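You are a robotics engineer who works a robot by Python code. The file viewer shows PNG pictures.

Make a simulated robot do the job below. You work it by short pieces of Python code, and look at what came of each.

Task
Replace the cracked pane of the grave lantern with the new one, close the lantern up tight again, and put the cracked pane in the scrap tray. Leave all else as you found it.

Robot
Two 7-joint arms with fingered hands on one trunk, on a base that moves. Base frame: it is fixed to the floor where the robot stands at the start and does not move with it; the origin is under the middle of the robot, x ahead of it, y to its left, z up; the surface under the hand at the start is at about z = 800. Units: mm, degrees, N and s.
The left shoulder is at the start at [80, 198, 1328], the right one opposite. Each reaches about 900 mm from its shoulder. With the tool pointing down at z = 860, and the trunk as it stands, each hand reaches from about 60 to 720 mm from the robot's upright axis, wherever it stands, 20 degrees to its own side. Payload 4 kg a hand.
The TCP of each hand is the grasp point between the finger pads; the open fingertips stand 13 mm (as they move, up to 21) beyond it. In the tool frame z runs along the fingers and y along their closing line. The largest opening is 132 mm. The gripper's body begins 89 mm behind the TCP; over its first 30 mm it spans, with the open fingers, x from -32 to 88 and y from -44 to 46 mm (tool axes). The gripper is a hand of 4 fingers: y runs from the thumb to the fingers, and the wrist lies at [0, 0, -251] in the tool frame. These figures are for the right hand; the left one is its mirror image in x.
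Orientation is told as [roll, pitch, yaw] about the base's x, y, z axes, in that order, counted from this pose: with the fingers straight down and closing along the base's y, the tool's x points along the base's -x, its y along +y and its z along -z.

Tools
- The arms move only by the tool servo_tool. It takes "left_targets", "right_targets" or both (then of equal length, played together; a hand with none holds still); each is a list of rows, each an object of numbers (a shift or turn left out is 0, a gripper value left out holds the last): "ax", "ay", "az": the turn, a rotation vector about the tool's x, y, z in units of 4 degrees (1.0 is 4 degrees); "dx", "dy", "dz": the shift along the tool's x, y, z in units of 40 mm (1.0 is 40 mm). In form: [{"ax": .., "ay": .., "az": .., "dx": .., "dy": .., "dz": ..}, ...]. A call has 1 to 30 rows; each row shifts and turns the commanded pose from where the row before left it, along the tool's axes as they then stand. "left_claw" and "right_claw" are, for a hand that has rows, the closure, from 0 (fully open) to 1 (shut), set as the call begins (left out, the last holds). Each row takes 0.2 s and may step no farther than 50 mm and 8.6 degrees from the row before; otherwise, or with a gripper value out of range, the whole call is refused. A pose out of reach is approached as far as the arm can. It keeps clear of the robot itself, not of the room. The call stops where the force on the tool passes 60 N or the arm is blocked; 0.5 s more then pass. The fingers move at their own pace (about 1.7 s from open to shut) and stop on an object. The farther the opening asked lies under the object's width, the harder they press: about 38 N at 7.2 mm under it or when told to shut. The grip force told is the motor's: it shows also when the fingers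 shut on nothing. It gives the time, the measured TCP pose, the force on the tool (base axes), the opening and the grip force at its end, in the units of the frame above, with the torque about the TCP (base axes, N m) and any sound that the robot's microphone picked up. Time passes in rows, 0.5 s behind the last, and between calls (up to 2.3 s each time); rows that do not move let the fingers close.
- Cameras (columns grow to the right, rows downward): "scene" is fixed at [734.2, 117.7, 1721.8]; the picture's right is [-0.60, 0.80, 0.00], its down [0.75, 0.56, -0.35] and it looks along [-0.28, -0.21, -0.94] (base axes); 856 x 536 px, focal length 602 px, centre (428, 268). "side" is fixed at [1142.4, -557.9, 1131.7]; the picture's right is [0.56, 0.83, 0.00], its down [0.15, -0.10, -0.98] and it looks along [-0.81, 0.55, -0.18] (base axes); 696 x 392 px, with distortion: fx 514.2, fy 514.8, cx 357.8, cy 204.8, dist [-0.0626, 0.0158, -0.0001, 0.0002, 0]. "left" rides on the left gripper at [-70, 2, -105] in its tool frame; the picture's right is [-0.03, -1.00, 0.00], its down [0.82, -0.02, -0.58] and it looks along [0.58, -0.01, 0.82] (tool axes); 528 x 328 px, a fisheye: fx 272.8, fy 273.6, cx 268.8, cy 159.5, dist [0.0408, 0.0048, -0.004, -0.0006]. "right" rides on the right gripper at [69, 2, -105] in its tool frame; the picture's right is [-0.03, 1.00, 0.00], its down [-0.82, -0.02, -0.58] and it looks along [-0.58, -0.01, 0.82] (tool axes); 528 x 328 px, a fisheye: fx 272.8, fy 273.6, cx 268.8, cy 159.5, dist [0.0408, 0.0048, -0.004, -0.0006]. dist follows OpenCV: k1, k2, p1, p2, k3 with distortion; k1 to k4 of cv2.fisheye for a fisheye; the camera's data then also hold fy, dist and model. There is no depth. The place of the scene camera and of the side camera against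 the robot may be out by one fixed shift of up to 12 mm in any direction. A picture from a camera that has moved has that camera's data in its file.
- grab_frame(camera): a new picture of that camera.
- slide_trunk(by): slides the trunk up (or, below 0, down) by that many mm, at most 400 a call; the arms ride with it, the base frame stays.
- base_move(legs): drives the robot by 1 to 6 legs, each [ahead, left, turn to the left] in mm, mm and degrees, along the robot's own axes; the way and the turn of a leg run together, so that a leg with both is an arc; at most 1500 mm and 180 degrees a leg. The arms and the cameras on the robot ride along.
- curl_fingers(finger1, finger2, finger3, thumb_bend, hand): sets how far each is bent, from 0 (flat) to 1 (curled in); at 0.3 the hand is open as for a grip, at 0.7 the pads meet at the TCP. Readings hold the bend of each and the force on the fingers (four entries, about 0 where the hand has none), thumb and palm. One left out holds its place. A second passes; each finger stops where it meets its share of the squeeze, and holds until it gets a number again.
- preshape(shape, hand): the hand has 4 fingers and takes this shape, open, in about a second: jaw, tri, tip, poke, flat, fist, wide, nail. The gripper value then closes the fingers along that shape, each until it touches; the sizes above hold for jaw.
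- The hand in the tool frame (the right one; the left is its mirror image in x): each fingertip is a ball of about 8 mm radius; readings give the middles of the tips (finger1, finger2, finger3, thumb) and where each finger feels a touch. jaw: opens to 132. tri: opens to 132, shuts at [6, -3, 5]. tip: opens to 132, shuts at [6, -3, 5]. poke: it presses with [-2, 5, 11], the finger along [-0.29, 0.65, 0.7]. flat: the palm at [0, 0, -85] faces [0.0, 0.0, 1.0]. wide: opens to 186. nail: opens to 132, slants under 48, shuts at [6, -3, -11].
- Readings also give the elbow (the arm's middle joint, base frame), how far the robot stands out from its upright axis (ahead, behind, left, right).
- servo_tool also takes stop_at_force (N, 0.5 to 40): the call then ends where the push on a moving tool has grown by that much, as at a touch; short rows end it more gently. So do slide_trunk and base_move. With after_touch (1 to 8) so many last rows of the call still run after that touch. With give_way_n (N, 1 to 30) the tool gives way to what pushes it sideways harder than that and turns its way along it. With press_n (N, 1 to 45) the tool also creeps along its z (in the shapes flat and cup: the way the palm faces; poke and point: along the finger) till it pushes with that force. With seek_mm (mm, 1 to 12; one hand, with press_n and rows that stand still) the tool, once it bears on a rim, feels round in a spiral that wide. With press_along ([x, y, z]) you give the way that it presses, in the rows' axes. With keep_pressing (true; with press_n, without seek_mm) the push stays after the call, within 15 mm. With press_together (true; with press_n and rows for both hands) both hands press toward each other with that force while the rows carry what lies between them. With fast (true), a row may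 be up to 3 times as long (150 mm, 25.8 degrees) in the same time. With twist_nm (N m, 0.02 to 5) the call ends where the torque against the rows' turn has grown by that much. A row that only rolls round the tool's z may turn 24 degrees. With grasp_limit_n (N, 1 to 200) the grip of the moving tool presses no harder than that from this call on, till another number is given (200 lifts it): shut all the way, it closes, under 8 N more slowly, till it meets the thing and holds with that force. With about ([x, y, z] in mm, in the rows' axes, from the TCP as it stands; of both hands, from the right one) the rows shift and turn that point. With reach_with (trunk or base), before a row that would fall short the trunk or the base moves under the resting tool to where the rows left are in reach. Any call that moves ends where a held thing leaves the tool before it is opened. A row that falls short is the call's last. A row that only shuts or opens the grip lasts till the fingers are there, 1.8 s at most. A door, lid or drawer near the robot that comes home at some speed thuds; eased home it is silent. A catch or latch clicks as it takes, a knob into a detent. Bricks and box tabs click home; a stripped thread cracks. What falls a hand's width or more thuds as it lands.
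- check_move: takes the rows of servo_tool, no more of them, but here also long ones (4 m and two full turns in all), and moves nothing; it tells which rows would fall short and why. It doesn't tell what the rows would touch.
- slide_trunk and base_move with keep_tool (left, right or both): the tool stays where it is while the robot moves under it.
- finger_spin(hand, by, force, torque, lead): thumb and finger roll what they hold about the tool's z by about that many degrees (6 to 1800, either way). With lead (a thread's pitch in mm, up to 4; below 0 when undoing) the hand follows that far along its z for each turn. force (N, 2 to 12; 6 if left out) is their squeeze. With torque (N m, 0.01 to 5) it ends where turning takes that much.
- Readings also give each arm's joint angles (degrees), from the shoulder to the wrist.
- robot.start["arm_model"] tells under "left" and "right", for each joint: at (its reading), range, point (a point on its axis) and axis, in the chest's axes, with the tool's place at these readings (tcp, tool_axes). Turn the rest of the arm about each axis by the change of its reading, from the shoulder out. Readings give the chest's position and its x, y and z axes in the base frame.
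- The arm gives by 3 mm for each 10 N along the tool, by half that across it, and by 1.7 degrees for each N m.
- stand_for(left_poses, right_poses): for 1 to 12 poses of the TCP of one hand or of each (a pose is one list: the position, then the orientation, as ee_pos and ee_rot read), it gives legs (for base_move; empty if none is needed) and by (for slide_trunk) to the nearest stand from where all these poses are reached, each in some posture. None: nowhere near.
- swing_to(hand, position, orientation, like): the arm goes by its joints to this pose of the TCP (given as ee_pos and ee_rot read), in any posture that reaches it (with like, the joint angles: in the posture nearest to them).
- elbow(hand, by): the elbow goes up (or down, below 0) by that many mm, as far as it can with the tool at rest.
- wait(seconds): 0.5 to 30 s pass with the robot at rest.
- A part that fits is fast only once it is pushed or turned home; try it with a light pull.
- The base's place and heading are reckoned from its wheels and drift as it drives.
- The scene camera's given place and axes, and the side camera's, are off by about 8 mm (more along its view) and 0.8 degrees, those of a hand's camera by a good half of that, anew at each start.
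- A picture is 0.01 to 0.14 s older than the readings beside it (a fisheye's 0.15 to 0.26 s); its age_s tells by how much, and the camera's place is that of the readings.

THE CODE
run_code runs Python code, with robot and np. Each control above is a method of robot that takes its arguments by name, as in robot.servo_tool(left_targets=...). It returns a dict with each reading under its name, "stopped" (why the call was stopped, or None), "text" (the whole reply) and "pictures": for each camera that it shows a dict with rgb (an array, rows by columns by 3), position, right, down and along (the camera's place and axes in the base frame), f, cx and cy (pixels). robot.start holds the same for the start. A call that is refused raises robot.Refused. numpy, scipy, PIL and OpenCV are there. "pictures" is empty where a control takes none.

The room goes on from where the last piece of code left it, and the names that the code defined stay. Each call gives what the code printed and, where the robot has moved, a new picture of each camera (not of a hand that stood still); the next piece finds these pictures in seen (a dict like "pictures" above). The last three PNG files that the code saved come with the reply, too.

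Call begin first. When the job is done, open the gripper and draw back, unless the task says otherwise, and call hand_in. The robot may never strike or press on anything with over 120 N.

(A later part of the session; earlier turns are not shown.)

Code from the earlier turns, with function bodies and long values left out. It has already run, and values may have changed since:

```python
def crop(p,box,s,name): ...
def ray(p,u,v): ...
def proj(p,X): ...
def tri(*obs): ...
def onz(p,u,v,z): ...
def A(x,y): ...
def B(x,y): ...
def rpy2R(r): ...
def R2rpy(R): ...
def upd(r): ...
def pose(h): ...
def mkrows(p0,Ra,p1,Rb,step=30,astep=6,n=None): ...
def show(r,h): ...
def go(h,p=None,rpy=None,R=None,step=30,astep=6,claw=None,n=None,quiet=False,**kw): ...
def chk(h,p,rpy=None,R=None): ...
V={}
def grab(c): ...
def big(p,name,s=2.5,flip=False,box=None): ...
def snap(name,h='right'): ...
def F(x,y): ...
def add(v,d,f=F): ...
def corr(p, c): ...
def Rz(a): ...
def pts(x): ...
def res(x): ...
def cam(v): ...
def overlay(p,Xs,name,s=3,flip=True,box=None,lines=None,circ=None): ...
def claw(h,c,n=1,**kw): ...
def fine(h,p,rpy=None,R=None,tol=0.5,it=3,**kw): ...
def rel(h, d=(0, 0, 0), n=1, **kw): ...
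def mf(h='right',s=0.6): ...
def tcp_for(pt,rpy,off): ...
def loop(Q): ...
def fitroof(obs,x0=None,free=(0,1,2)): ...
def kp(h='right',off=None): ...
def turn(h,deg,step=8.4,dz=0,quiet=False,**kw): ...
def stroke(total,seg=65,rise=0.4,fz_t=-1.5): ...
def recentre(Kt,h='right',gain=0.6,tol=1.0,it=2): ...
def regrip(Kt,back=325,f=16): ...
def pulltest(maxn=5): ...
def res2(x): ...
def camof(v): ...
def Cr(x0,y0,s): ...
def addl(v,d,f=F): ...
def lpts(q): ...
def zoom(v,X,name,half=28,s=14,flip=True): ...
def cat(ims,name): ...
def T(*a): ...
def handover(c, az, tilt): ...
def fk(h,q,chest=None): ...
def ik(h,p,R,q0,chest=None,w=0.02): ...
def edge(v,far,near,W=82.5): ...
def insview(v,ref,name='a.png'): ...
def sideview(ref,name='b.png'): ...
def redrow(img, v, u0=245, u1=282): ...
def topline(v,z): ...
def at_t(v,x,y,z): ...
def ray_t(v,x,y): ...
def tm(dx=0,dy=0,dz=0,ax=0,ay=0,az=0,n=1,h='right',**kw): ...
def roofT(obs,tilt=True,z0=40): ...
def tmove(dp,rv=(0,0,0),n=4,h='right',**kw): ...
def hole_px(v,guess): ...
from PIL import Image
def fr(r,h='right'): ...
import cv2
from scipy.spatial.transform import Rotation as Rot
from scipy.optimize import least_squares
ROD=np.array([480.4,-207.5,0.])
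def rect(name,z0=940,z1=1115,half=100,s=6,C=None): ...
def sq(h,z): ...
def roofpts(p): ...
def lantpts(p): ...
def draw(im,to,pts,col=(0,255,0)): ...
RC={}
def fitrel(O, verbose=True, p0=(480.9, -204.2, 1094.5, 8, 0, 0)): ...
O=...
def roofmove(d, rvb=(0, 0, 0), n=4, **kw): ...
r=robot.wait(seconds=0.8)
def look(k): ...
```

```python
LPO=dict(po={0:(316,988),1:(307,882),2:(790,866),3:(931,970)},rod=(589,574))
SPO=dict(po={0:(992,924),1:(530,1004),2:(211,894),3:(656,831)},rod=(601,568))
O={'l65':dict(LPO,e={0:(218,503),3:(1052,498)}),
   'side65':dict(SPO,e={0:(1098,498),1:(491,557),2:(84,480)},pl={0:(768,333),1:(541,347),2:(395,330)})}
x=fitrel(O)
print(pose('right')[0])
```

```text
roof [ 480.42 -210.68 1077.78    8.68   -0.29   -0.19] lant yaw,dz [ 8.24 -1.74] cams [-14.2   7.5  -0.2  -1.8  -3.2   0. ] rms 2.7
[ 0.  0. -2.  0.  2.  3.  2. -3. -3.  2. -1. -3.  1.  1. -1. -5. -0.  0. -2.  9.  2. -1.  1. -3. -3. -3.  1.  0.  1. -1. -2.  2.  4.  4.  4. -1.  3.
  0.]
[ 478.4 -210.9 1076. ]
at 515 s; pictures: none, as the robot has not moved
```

```python
r=roofmove((0,2.9,-7),(0.2,0.1,-0.3),n=6,stop_at_force=2.5)
r=robot.wait(seconds=0.8); upd(r); show(r,'right'); print(r['right_joint angles'],r['right_mean force'])
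look(66)
```

```text
right t 516.6 pos [479.5, -206.2, 1068.5] rot [0.6, -1.6, 6.4] F [0.0, -0.4, -1.4] T [0.0, 0.01, 0.01] w 17.0 gf 13.1 stop None
right t 517.4 pos [479.8, -206.0, 1070.2] rot [0.6, -1.6, 6.4] F [0.2, -0.2, -2.7] T [0.01, 0.03, -0.03] w 17.0 gf 12.9 stop None
[1.8, -21.6, 80.0, 57.9, 116.5, 153.1, 17.8] [0.35, 0.26, -1.62]
at 518 s; pictures: scene, right, side, a.png, b.png
```

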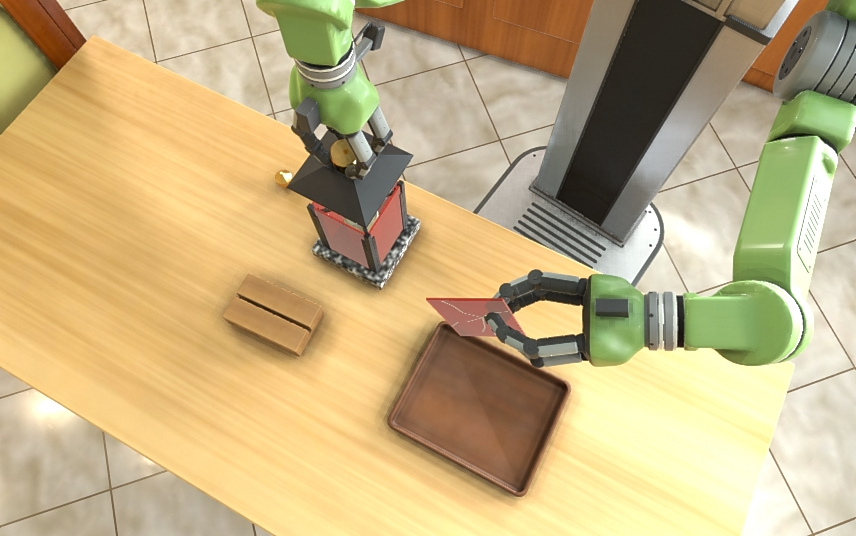

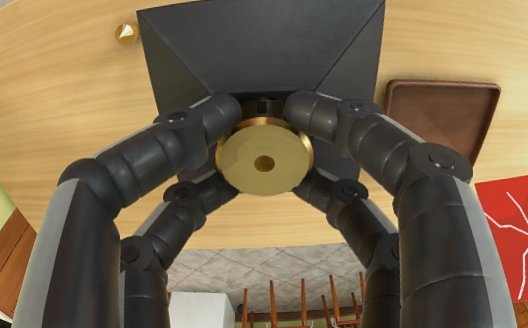

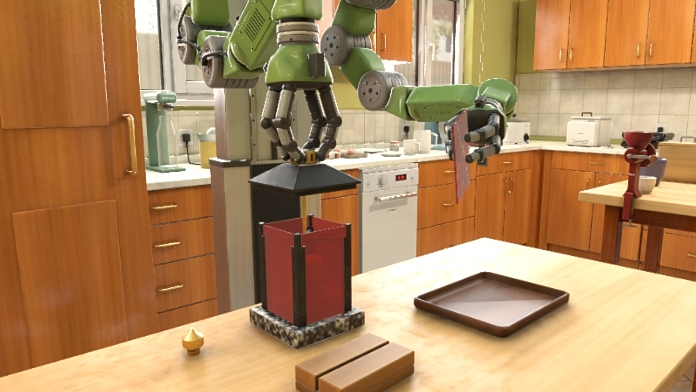

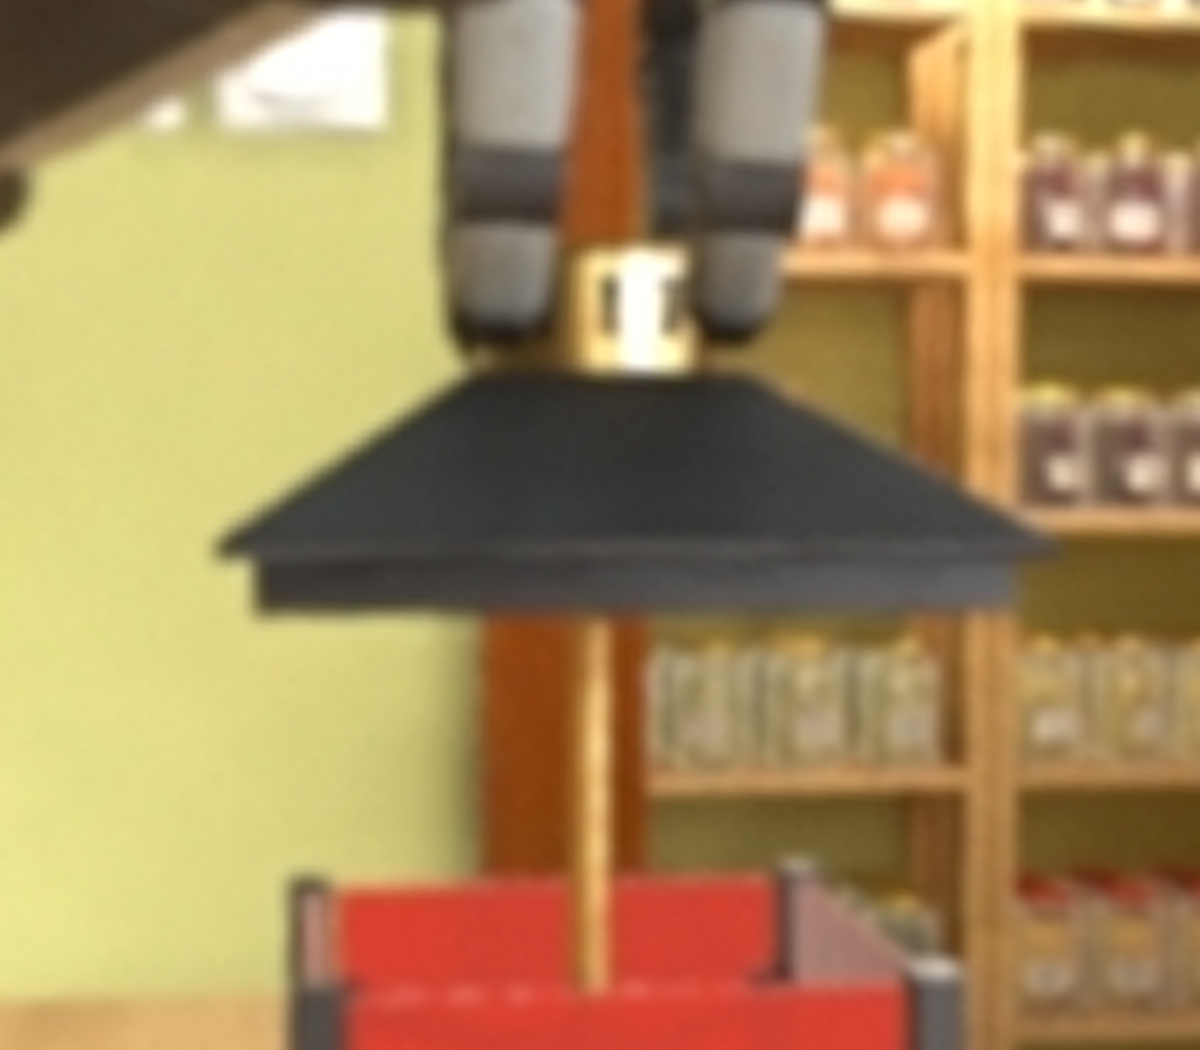

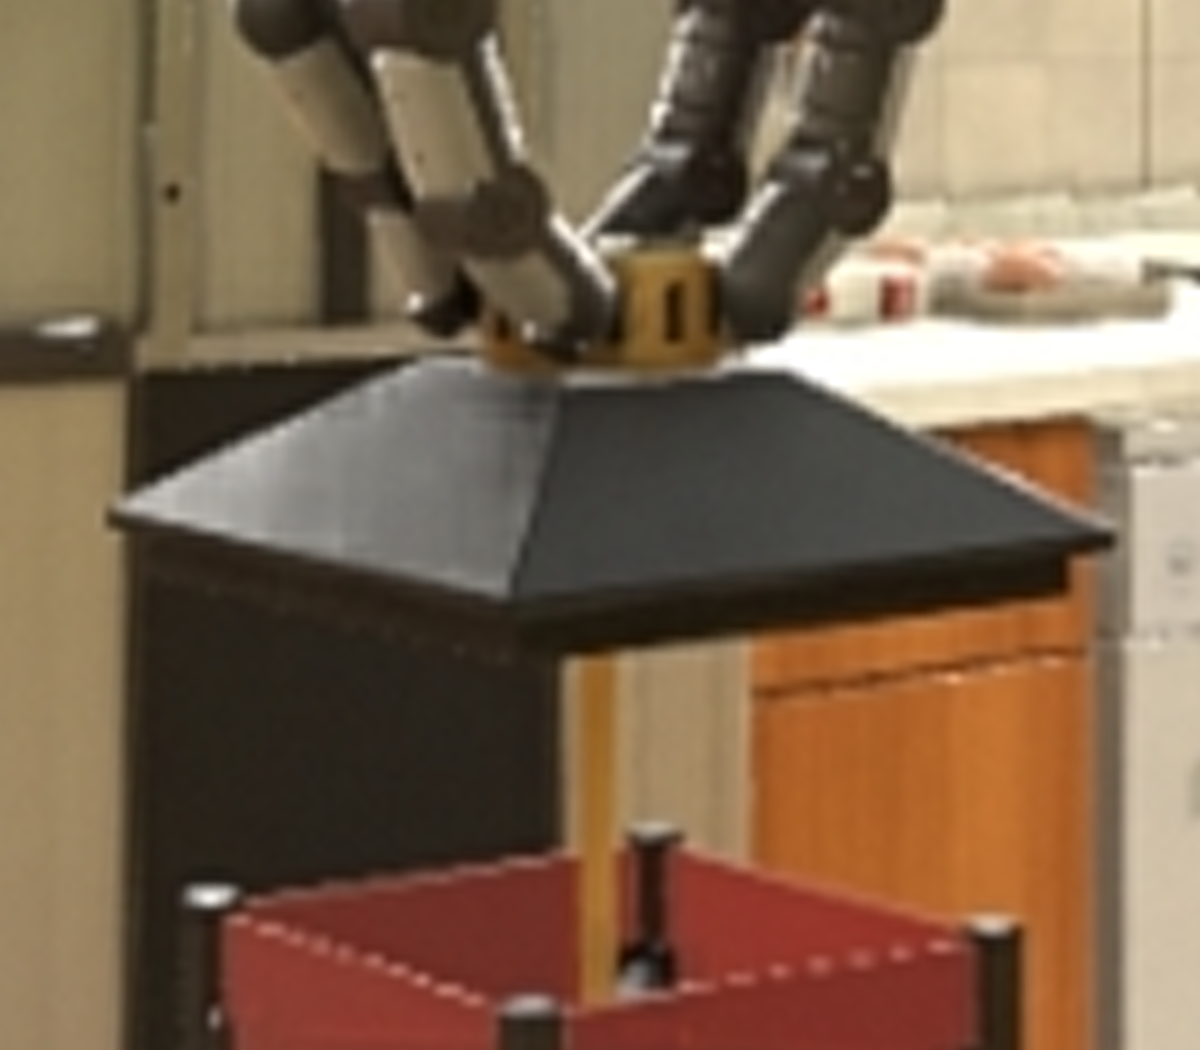

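```python
LPO2=dict(po={0:(320,987),1:(311,880),2:(796,863),3:(935,968)},rod=(593,572))
O={'l66':dict(LPO2,e={0:(212,546),3:(1064,541)}),
   'side66':dict(SPO,e={0:(1115,536),1:(510,596),2:(104,514)},pl={0:(787,371),1:(559,386),2:(420,363)})}
x=fitrel(O)
print(pose('right')[0])
```

```text
roof [ 480.13 -206.78 1071.69    8.21   -0.34   -0.26] lant yaw,dz [ 8.23 -1.69] cams [-9.9  5.4 -0.2 -2.  -2.6  0. ] rms 2.6
[ 0.  0. -1. -1.  1.  2.  2. -2. -3.  2.  2. -2. -2.  1. -1. -5. -0. -0. -2.  8.  2. -1.  1. -3. -2. -1.  0. -1.  1.  1. -2.  2.  4.  5.  4. -3.  4.
  0.]
[ 479.7 -206.1 1070.2]
at 518 s; pictures: none, as the robot has not moved
```

```python
r=roofmove((0.1,-0.2,-16),n=12,stop_at_force=2.2)
print(r['stopped'])
r=robot.wait(seconds=0.6); upd(r); show(r,'right'); print(r['right_mean force'])
if r['right_mean force'][2]<-1.0:
    r=roofmove((0,0,-16),n=12,stop_at_force=2.2)
    r=robot.wait(seconds=0.6); upd(r); show(r,'right'); print(r['right_mean force'])
fr(r)
look(67)
big(V['r67'],'/tmp/c.png',3,True)
```

```text
right t 521.9 pos [480.1, -205.3, 1052.1] rot [0.5, -1.6, 6.4] F [-0.1, -0.9, -1.6] T [-0.02, 0.05, -0.01] w 16.8 gf 12.6 stop None
None
right t 522.5 pos [480.1, -205.3, 1052.1] rot [0.5, -1.6, 6.4] F [0.1, -0.6, -1.2] T [-0.04, 0.0, 0.02] w 16.8 gf 13.0 stop None
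[-0.14, -1.23, -1.3]
right t 525.3 pos [480.6, -205.7, 1036.9] rot [0.6, -1.6, 6.4] F [0.4, -0.2, -2.0] T [-0.02, 0.0, 0.0] w 17.0 gf 12.7 stop None
right t 525.9 pos [480.6, -205.7, 1036.8] rot [0.6, -1.6, 6.4] F [0.0, -0.1, -2.6] T [-0.02, 0.01, 0.0] w 17.0 gf 12.5 stop None
[0.02, -0.22, -1.62]
bend [0.66, 0.63, 0.63, 0.64] ff [5.1, 7.5, 7.3, 0.0, 5.3, 0.1] tips [[18.4, 15.5, 4.5], [-18.6, 19.4, 5.3], [-18.7, -18.4, 6.3], [17.9, -16.3, 4.9]] touch [[12.8, 12.6, 3.7], [-14.8, 13.9, 6.1], [-15.6, -13.7, 6.4], [12.3, -13.6, 4.8]] F [0.0, -0.1, -2.6] stop None
at 527 s; pictures: scene, right, side, a.png, b.png, c.png
```

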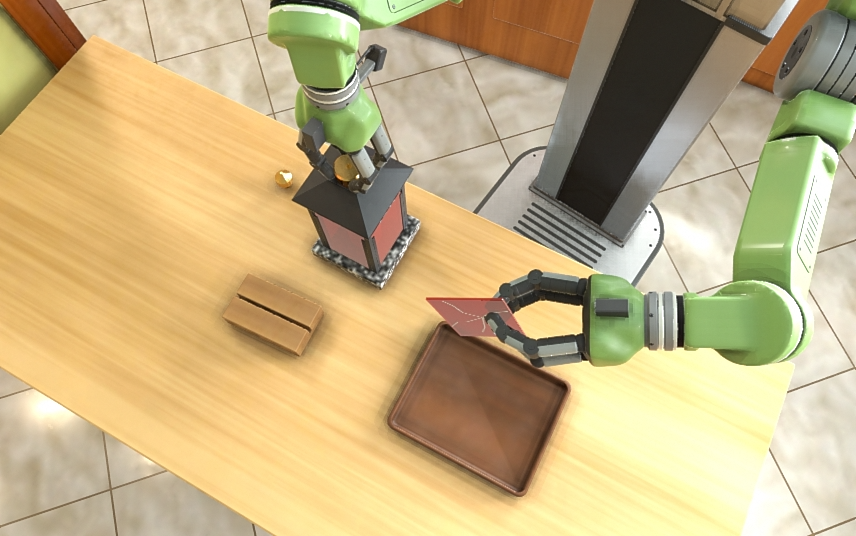

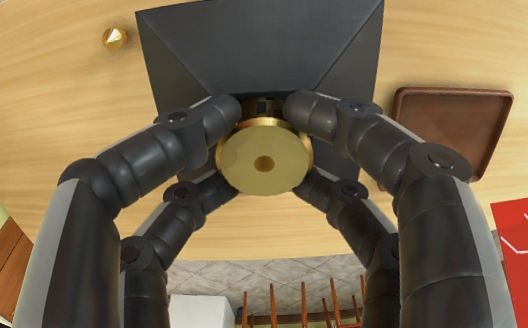

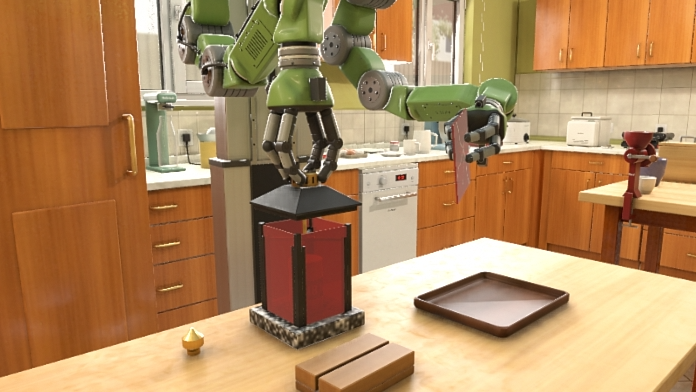

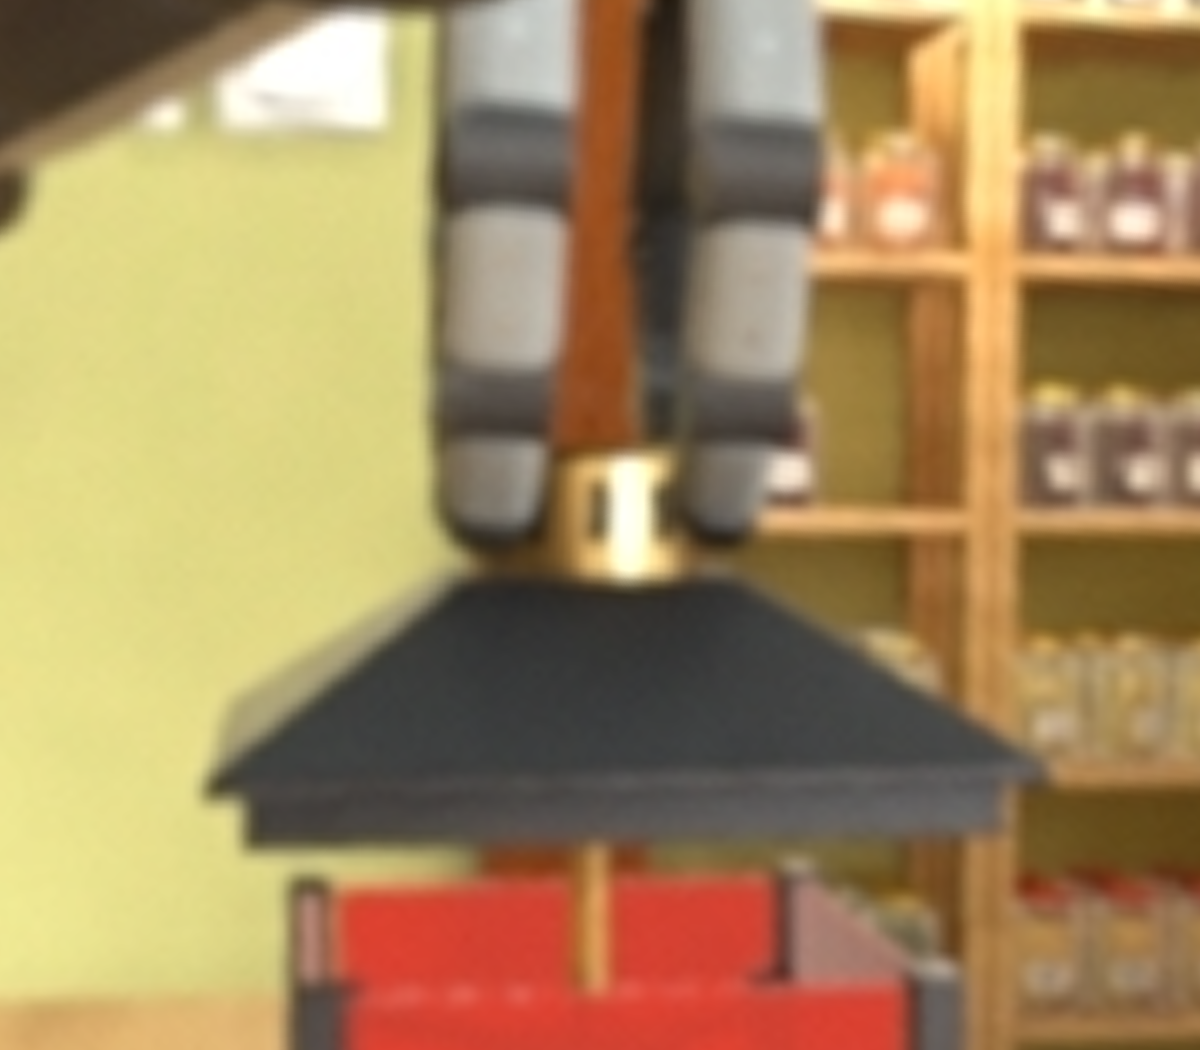

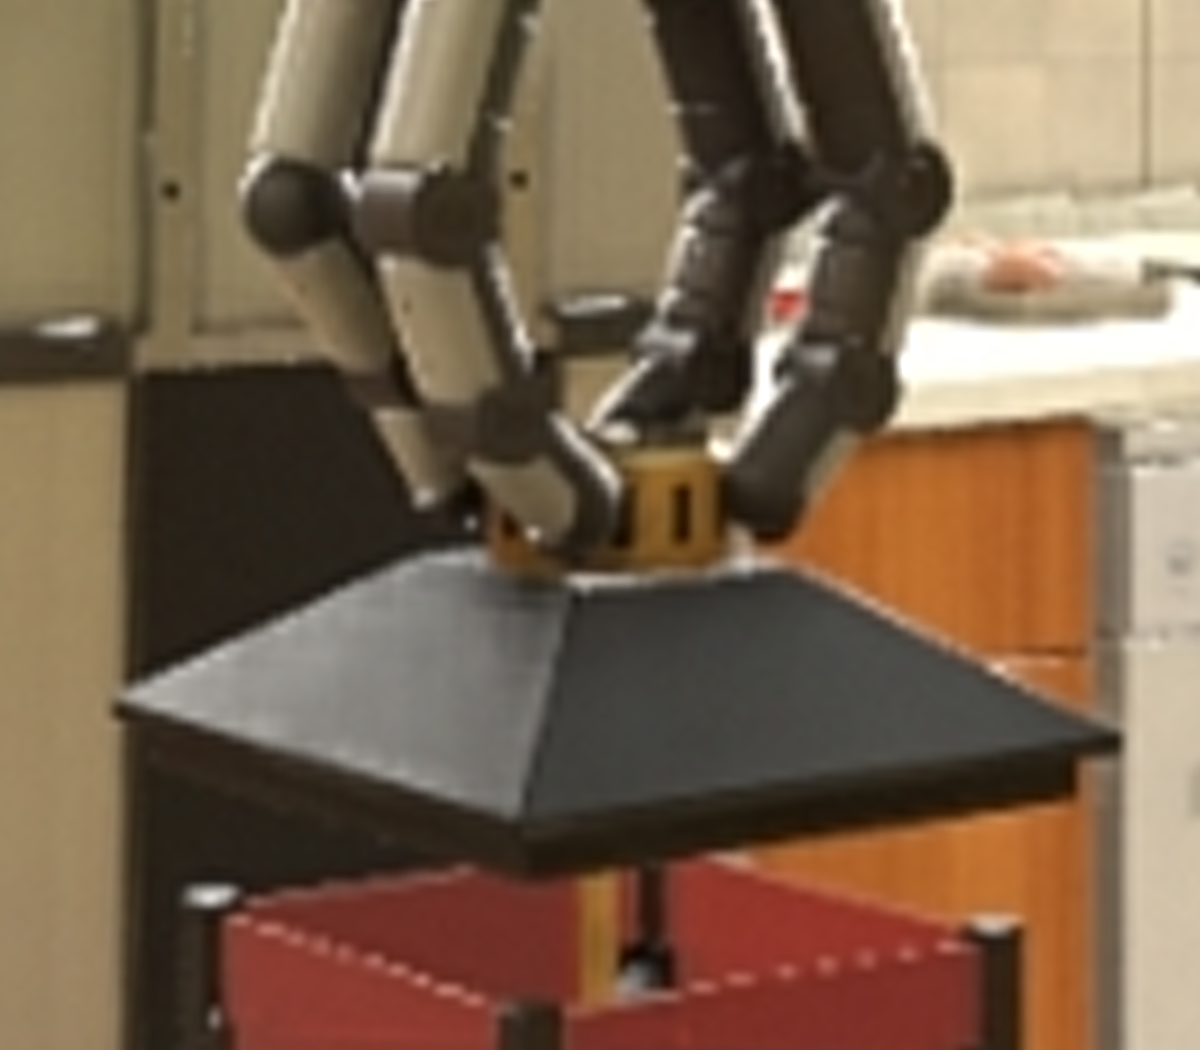

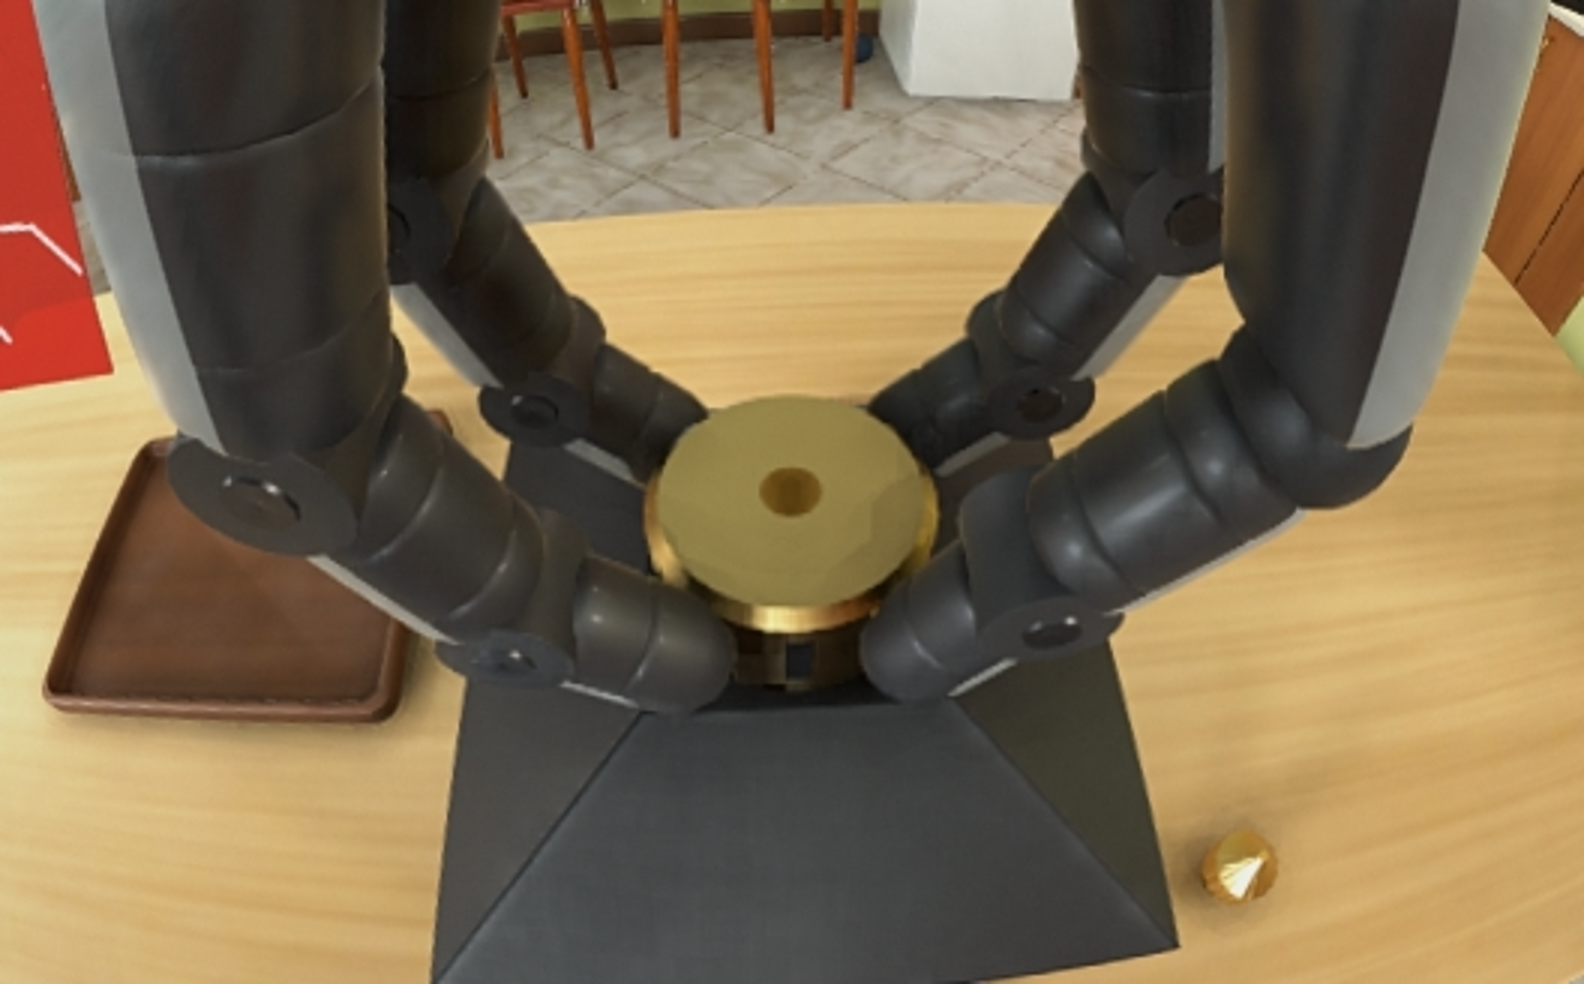

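```python
O={'l67':dict(po=LPO2['po'],e={0:(203,788),3:(1053,768)}),
   'side67':dict(po={0:(992,924),1:(530,1004),2:(211,894)},e={0:(1123,735),1:(521,817),2:(111,706)},pl={0:(795,567),1:(571,591),2:(425,556)})}
x=fitrel(O)
print(pose('right')[0])
```

```text
roof [ 481.85 -205.98 1037.63    8.56   -0.39   -0.22] lant yaw,dz [ 8.27 -3.31] cams [-11.3  -4.2  -0.3  -3.5 -12.9  -0. ] rms 2.4
[-0.  2. -2. -1. -0.  1.  2. -1. -0. -1.  0.  1. -1. -6. -1. -1. -2.  7.  2. -1. -0. -0.  0. -0. -2.  2.  4.  3.  4. -2.  4. -0.]
[ 480.6 -205.7 1036.8]
at 527 s; pictures: none, as the robot has not moved
```

```python
r=roofmove((-0.9,-0.9,-14),n=10,stop_at_force=2.2)
r=robot.wait(seconds=0.6); upd(r); show(r,'right'); print(r['right_mean force'])
look(68)
big(V['r68'],'/tmp/c.png',3,True)
```

```text
right t 527.9 pos [481.0, -205.5, 1037.1] rot [0.6, -1.6, 6.4] F [-0.9, 0.2, -2.4] T [-0.02, 0.02, 0.06] w 22.3 gf 3.8 stop stopped in row 2 (right hand): the force on the tool changed by as much as was asked; the commanded pose now lies on the row's line, as far along as the tool got
right t 528.5 pos [481.3, -205.6, 1038.1] rot [0.6, -1.7, 6.4] F [-0.3, -0.3, -2.0] T [-0.01, -0.02, -0.03] w 21.6 gf 5.6 stop None
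[0.09, -0.55, -1.45]
at 530 s; pictures: scene, side, a.png, b.png, c.png
```

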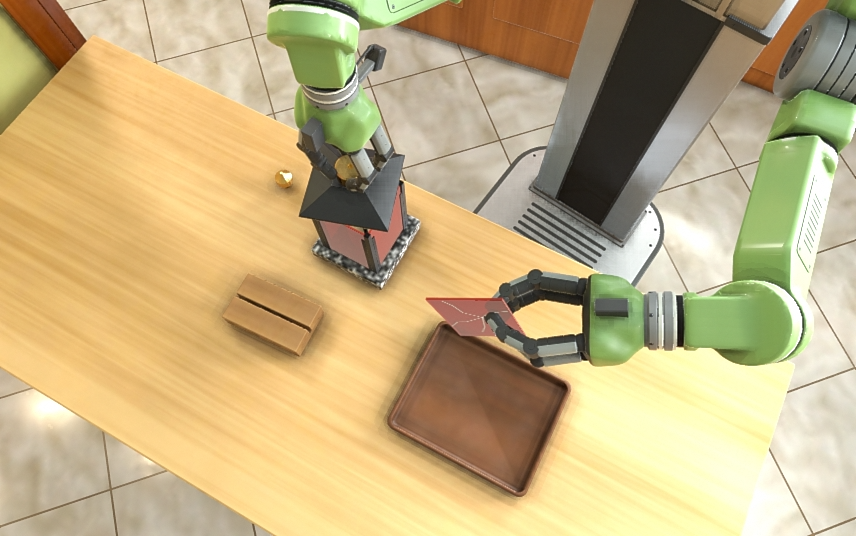

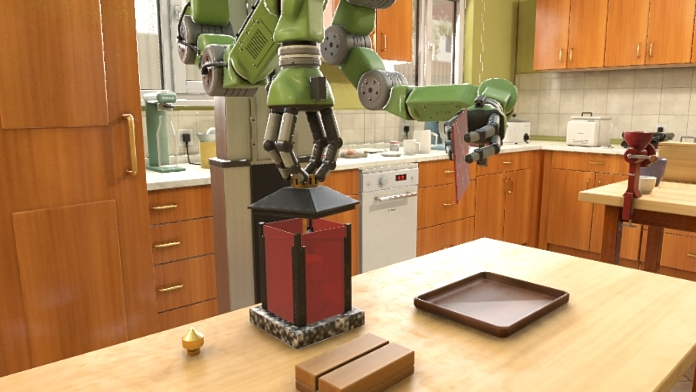

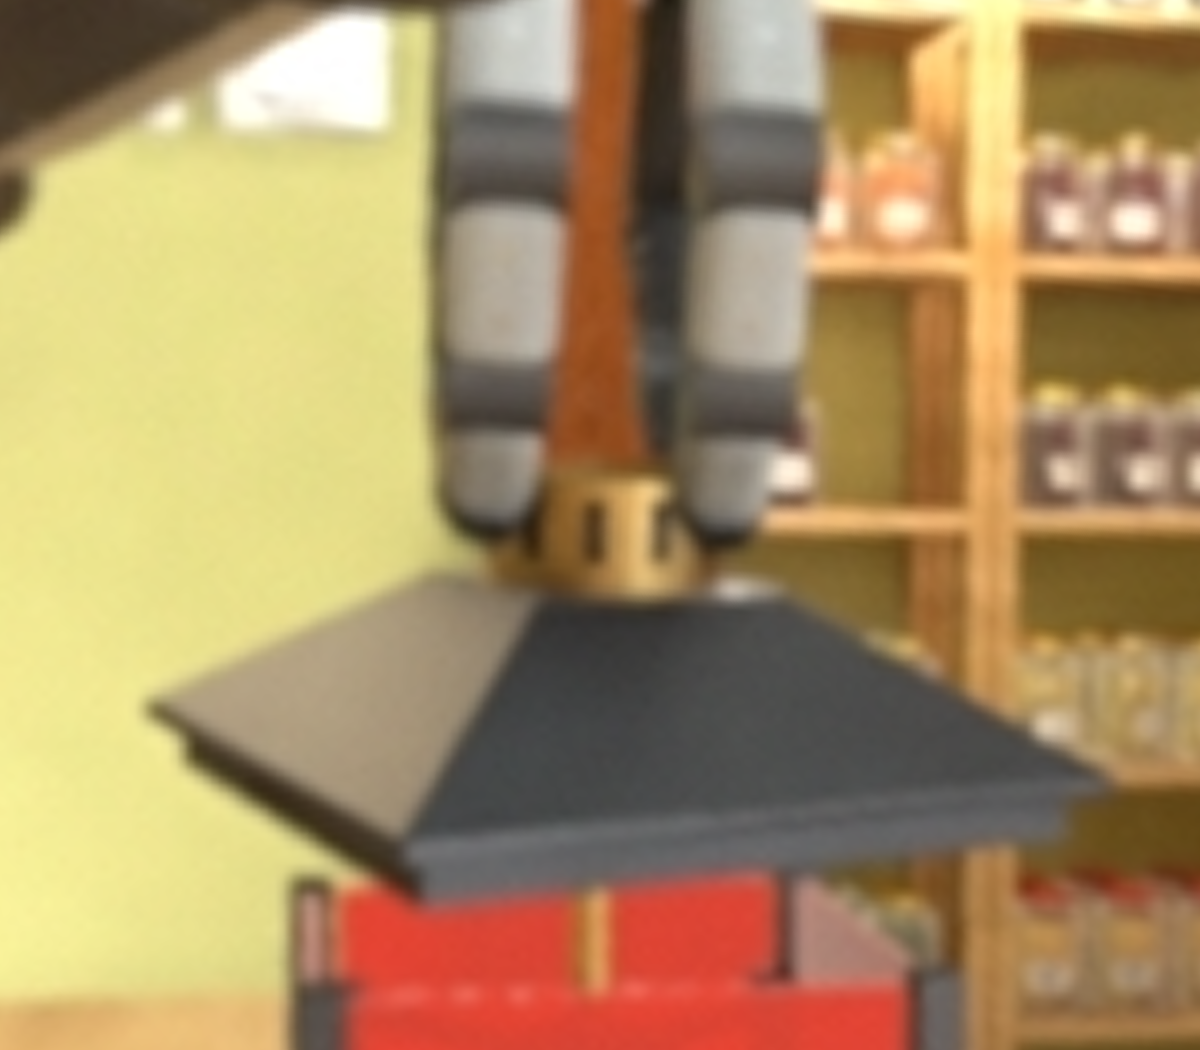

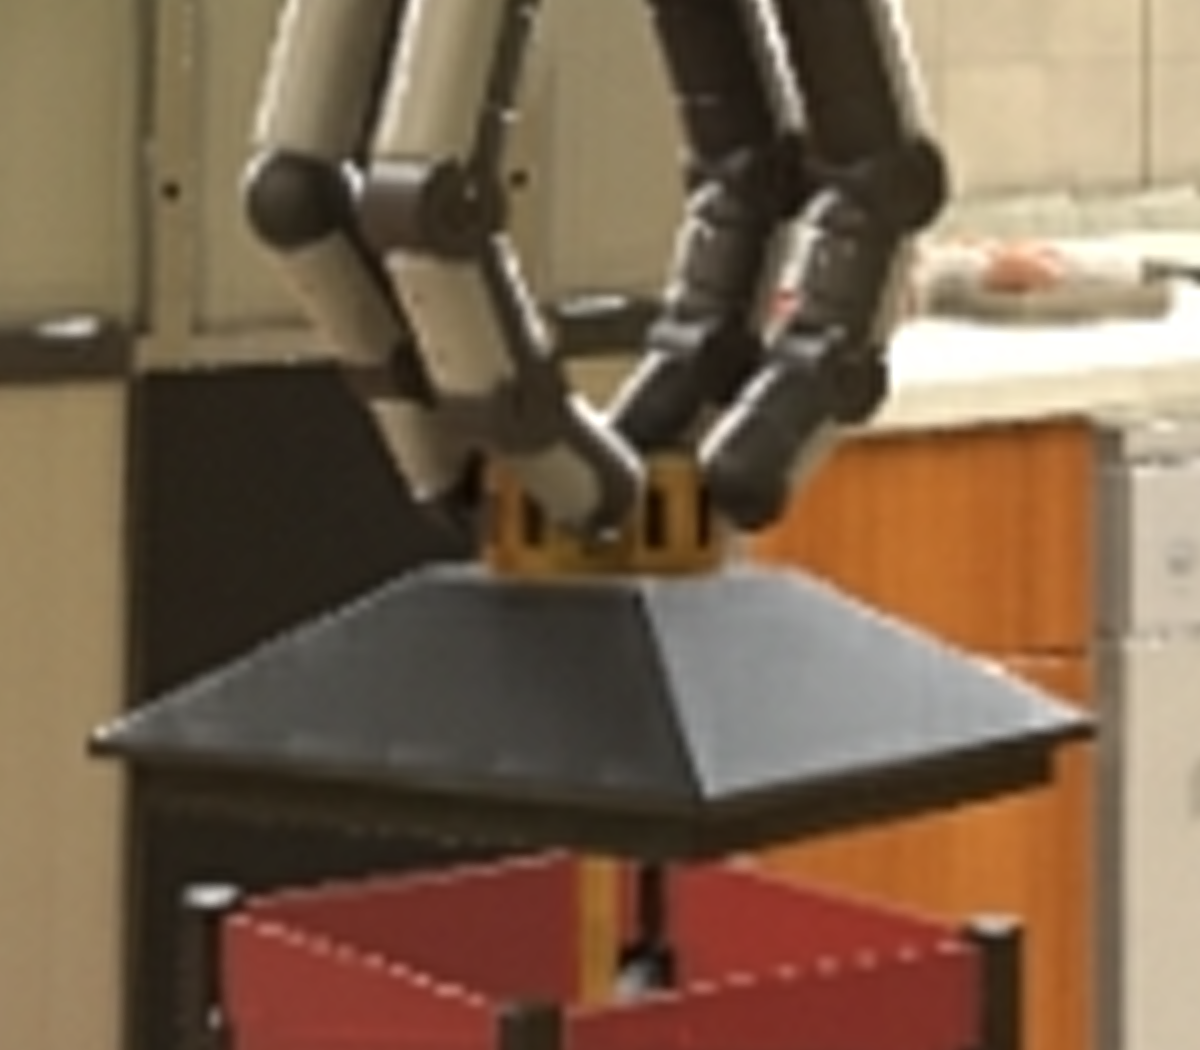

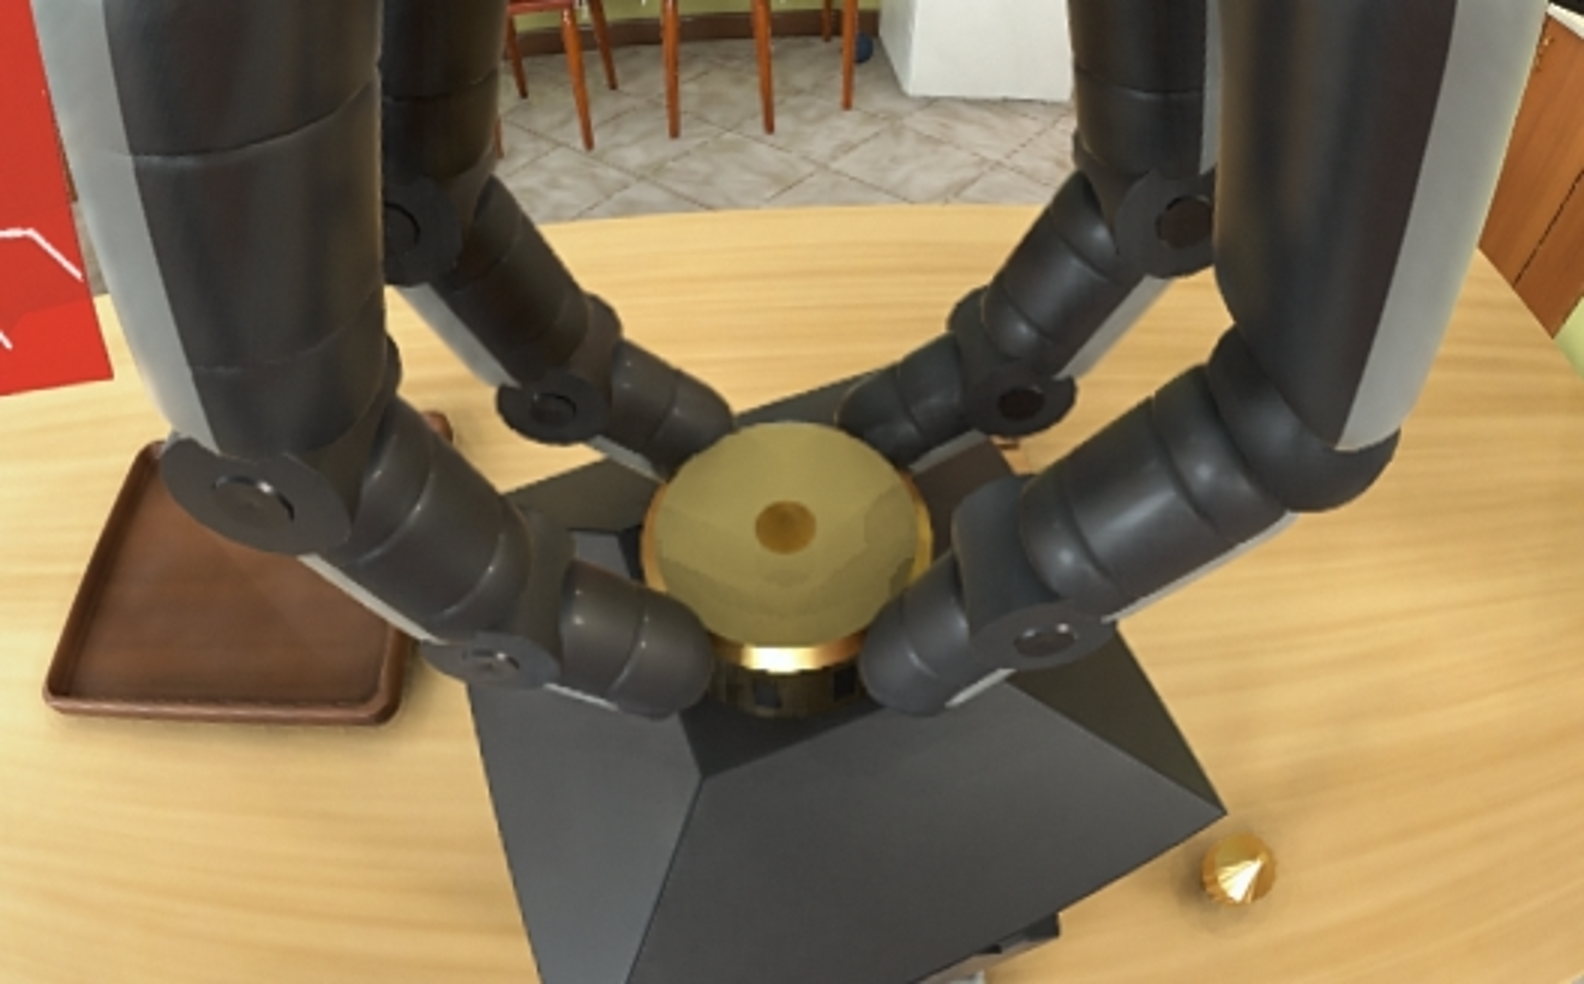

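```python
O={'l68':dict(po={0:(320,987),1:(311,880)},e={0:(403,843),1:(143,705),3:(1117,776)}),
   'side68':dict(po={0:(992,924),1:(530,1004),2:(211,894)},e={0:(1098,718),1:(703,797),2:(86,737)},pl={0:(790,569),1:(640,591),2:(422,567)})}
x=fitrel(O,p0=(481,-206,1035,28,0,0))
print(pose('right')[0])
obs=dict(NR=(1227,812), pNL=(702,777), hole=(785,527))
print(roofT(obs,False,-2))
fr(r)
```

```text
roof [ 476.87 -203.76 1032.26   27.55   -3.43   -1.2 ] lant yaw,dz [ 8.05 -6.28] cams [-16.3 -25.9  -1.4  -4.9 -32.8  -0.4] rms 3.7
[ 1.  6. -0. -2. -2. -5. -5. -1.  6.  2. -4. -5. -5. -1. -2.  8.  2. -4.  3.  0.  2.  5. -3. -1.  4. -1.  3. -4.  5. -1.]
[ 481.7 -205.8 1038.1]
(array([  1.6 ,   0.7 ,  -2.92, -21.25,   0.  ,   0.  ]), array([ 1.51,  0.19,  0.62, -1.75, -1.5 ,  1.54]))
bend [0.63, 0.66, 0.66, 0.64] ff [2.8, 2.2, 2.2, 0.0, 3.2, 0.0] tips [[17.5, 19.4, 6.3], [-18.1, 14.7, 4.6], [-18.0, -14.4, 5.0], [17.9, -17.7, 6.3]] touch [[14.5, 13.0, 6.1], [-13.8, 10.2, 4.9], [-14.2, -9.5, 5.0], [14.6, -13.1, 5.5]] F [-0.3, -0.3, -2.0] stop None
at 530 s; pictures: none, as the robot has not moved
```

```python
r=turn('right',19.4,step=3.0,about=[2.5,0.7,0]); fr(r)
r=robot.wait(seconds=0.5); upd(r); show(r,'right'); print(r['right_mean force'])
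look(69)
big(V['r69'],'/tmp/c.png',3,True)
```

```text
right t 531.4 pos [480.9, -206.4, 1038.0] rot [1.1, -1.4, -13.2] F [0.6, -1.0, -2.4] T [-0.01, -0.02, 0.02] w 18.6 gf 8.0 stop None
bend [0.64, 0.65, 0.66, 0.66] ff [4.8, 3.8, 2.5, 0.1, 5.7, 0.0] tips [[18.2, 18.2, 5.0], [-18.6, 15.9, 5.1], [-18.0, -14.4, 5.0], [19.4, -15.7, 6.1]] touch [[14.1, 13.8, 5.5], [-14.5, 11.9, 4.6], [-13.4, -11.5, 5.1], [14.6, -12.2, 6.1]] F [0.6, -1.0, -2.4] stop None
right t 531.9 pos [480.9, -206.4, 1038.5] rot [1.1, -1.4, -13.2] F [0.6, -0.1, -2.9] T [-0.03, 0.03, 0.03] w 18.6 gf 8.5 stop None
[0.65, -0.57, -1.62]
at 533 s; pictures: scene, right, side, a.png, b.png, c.png
```

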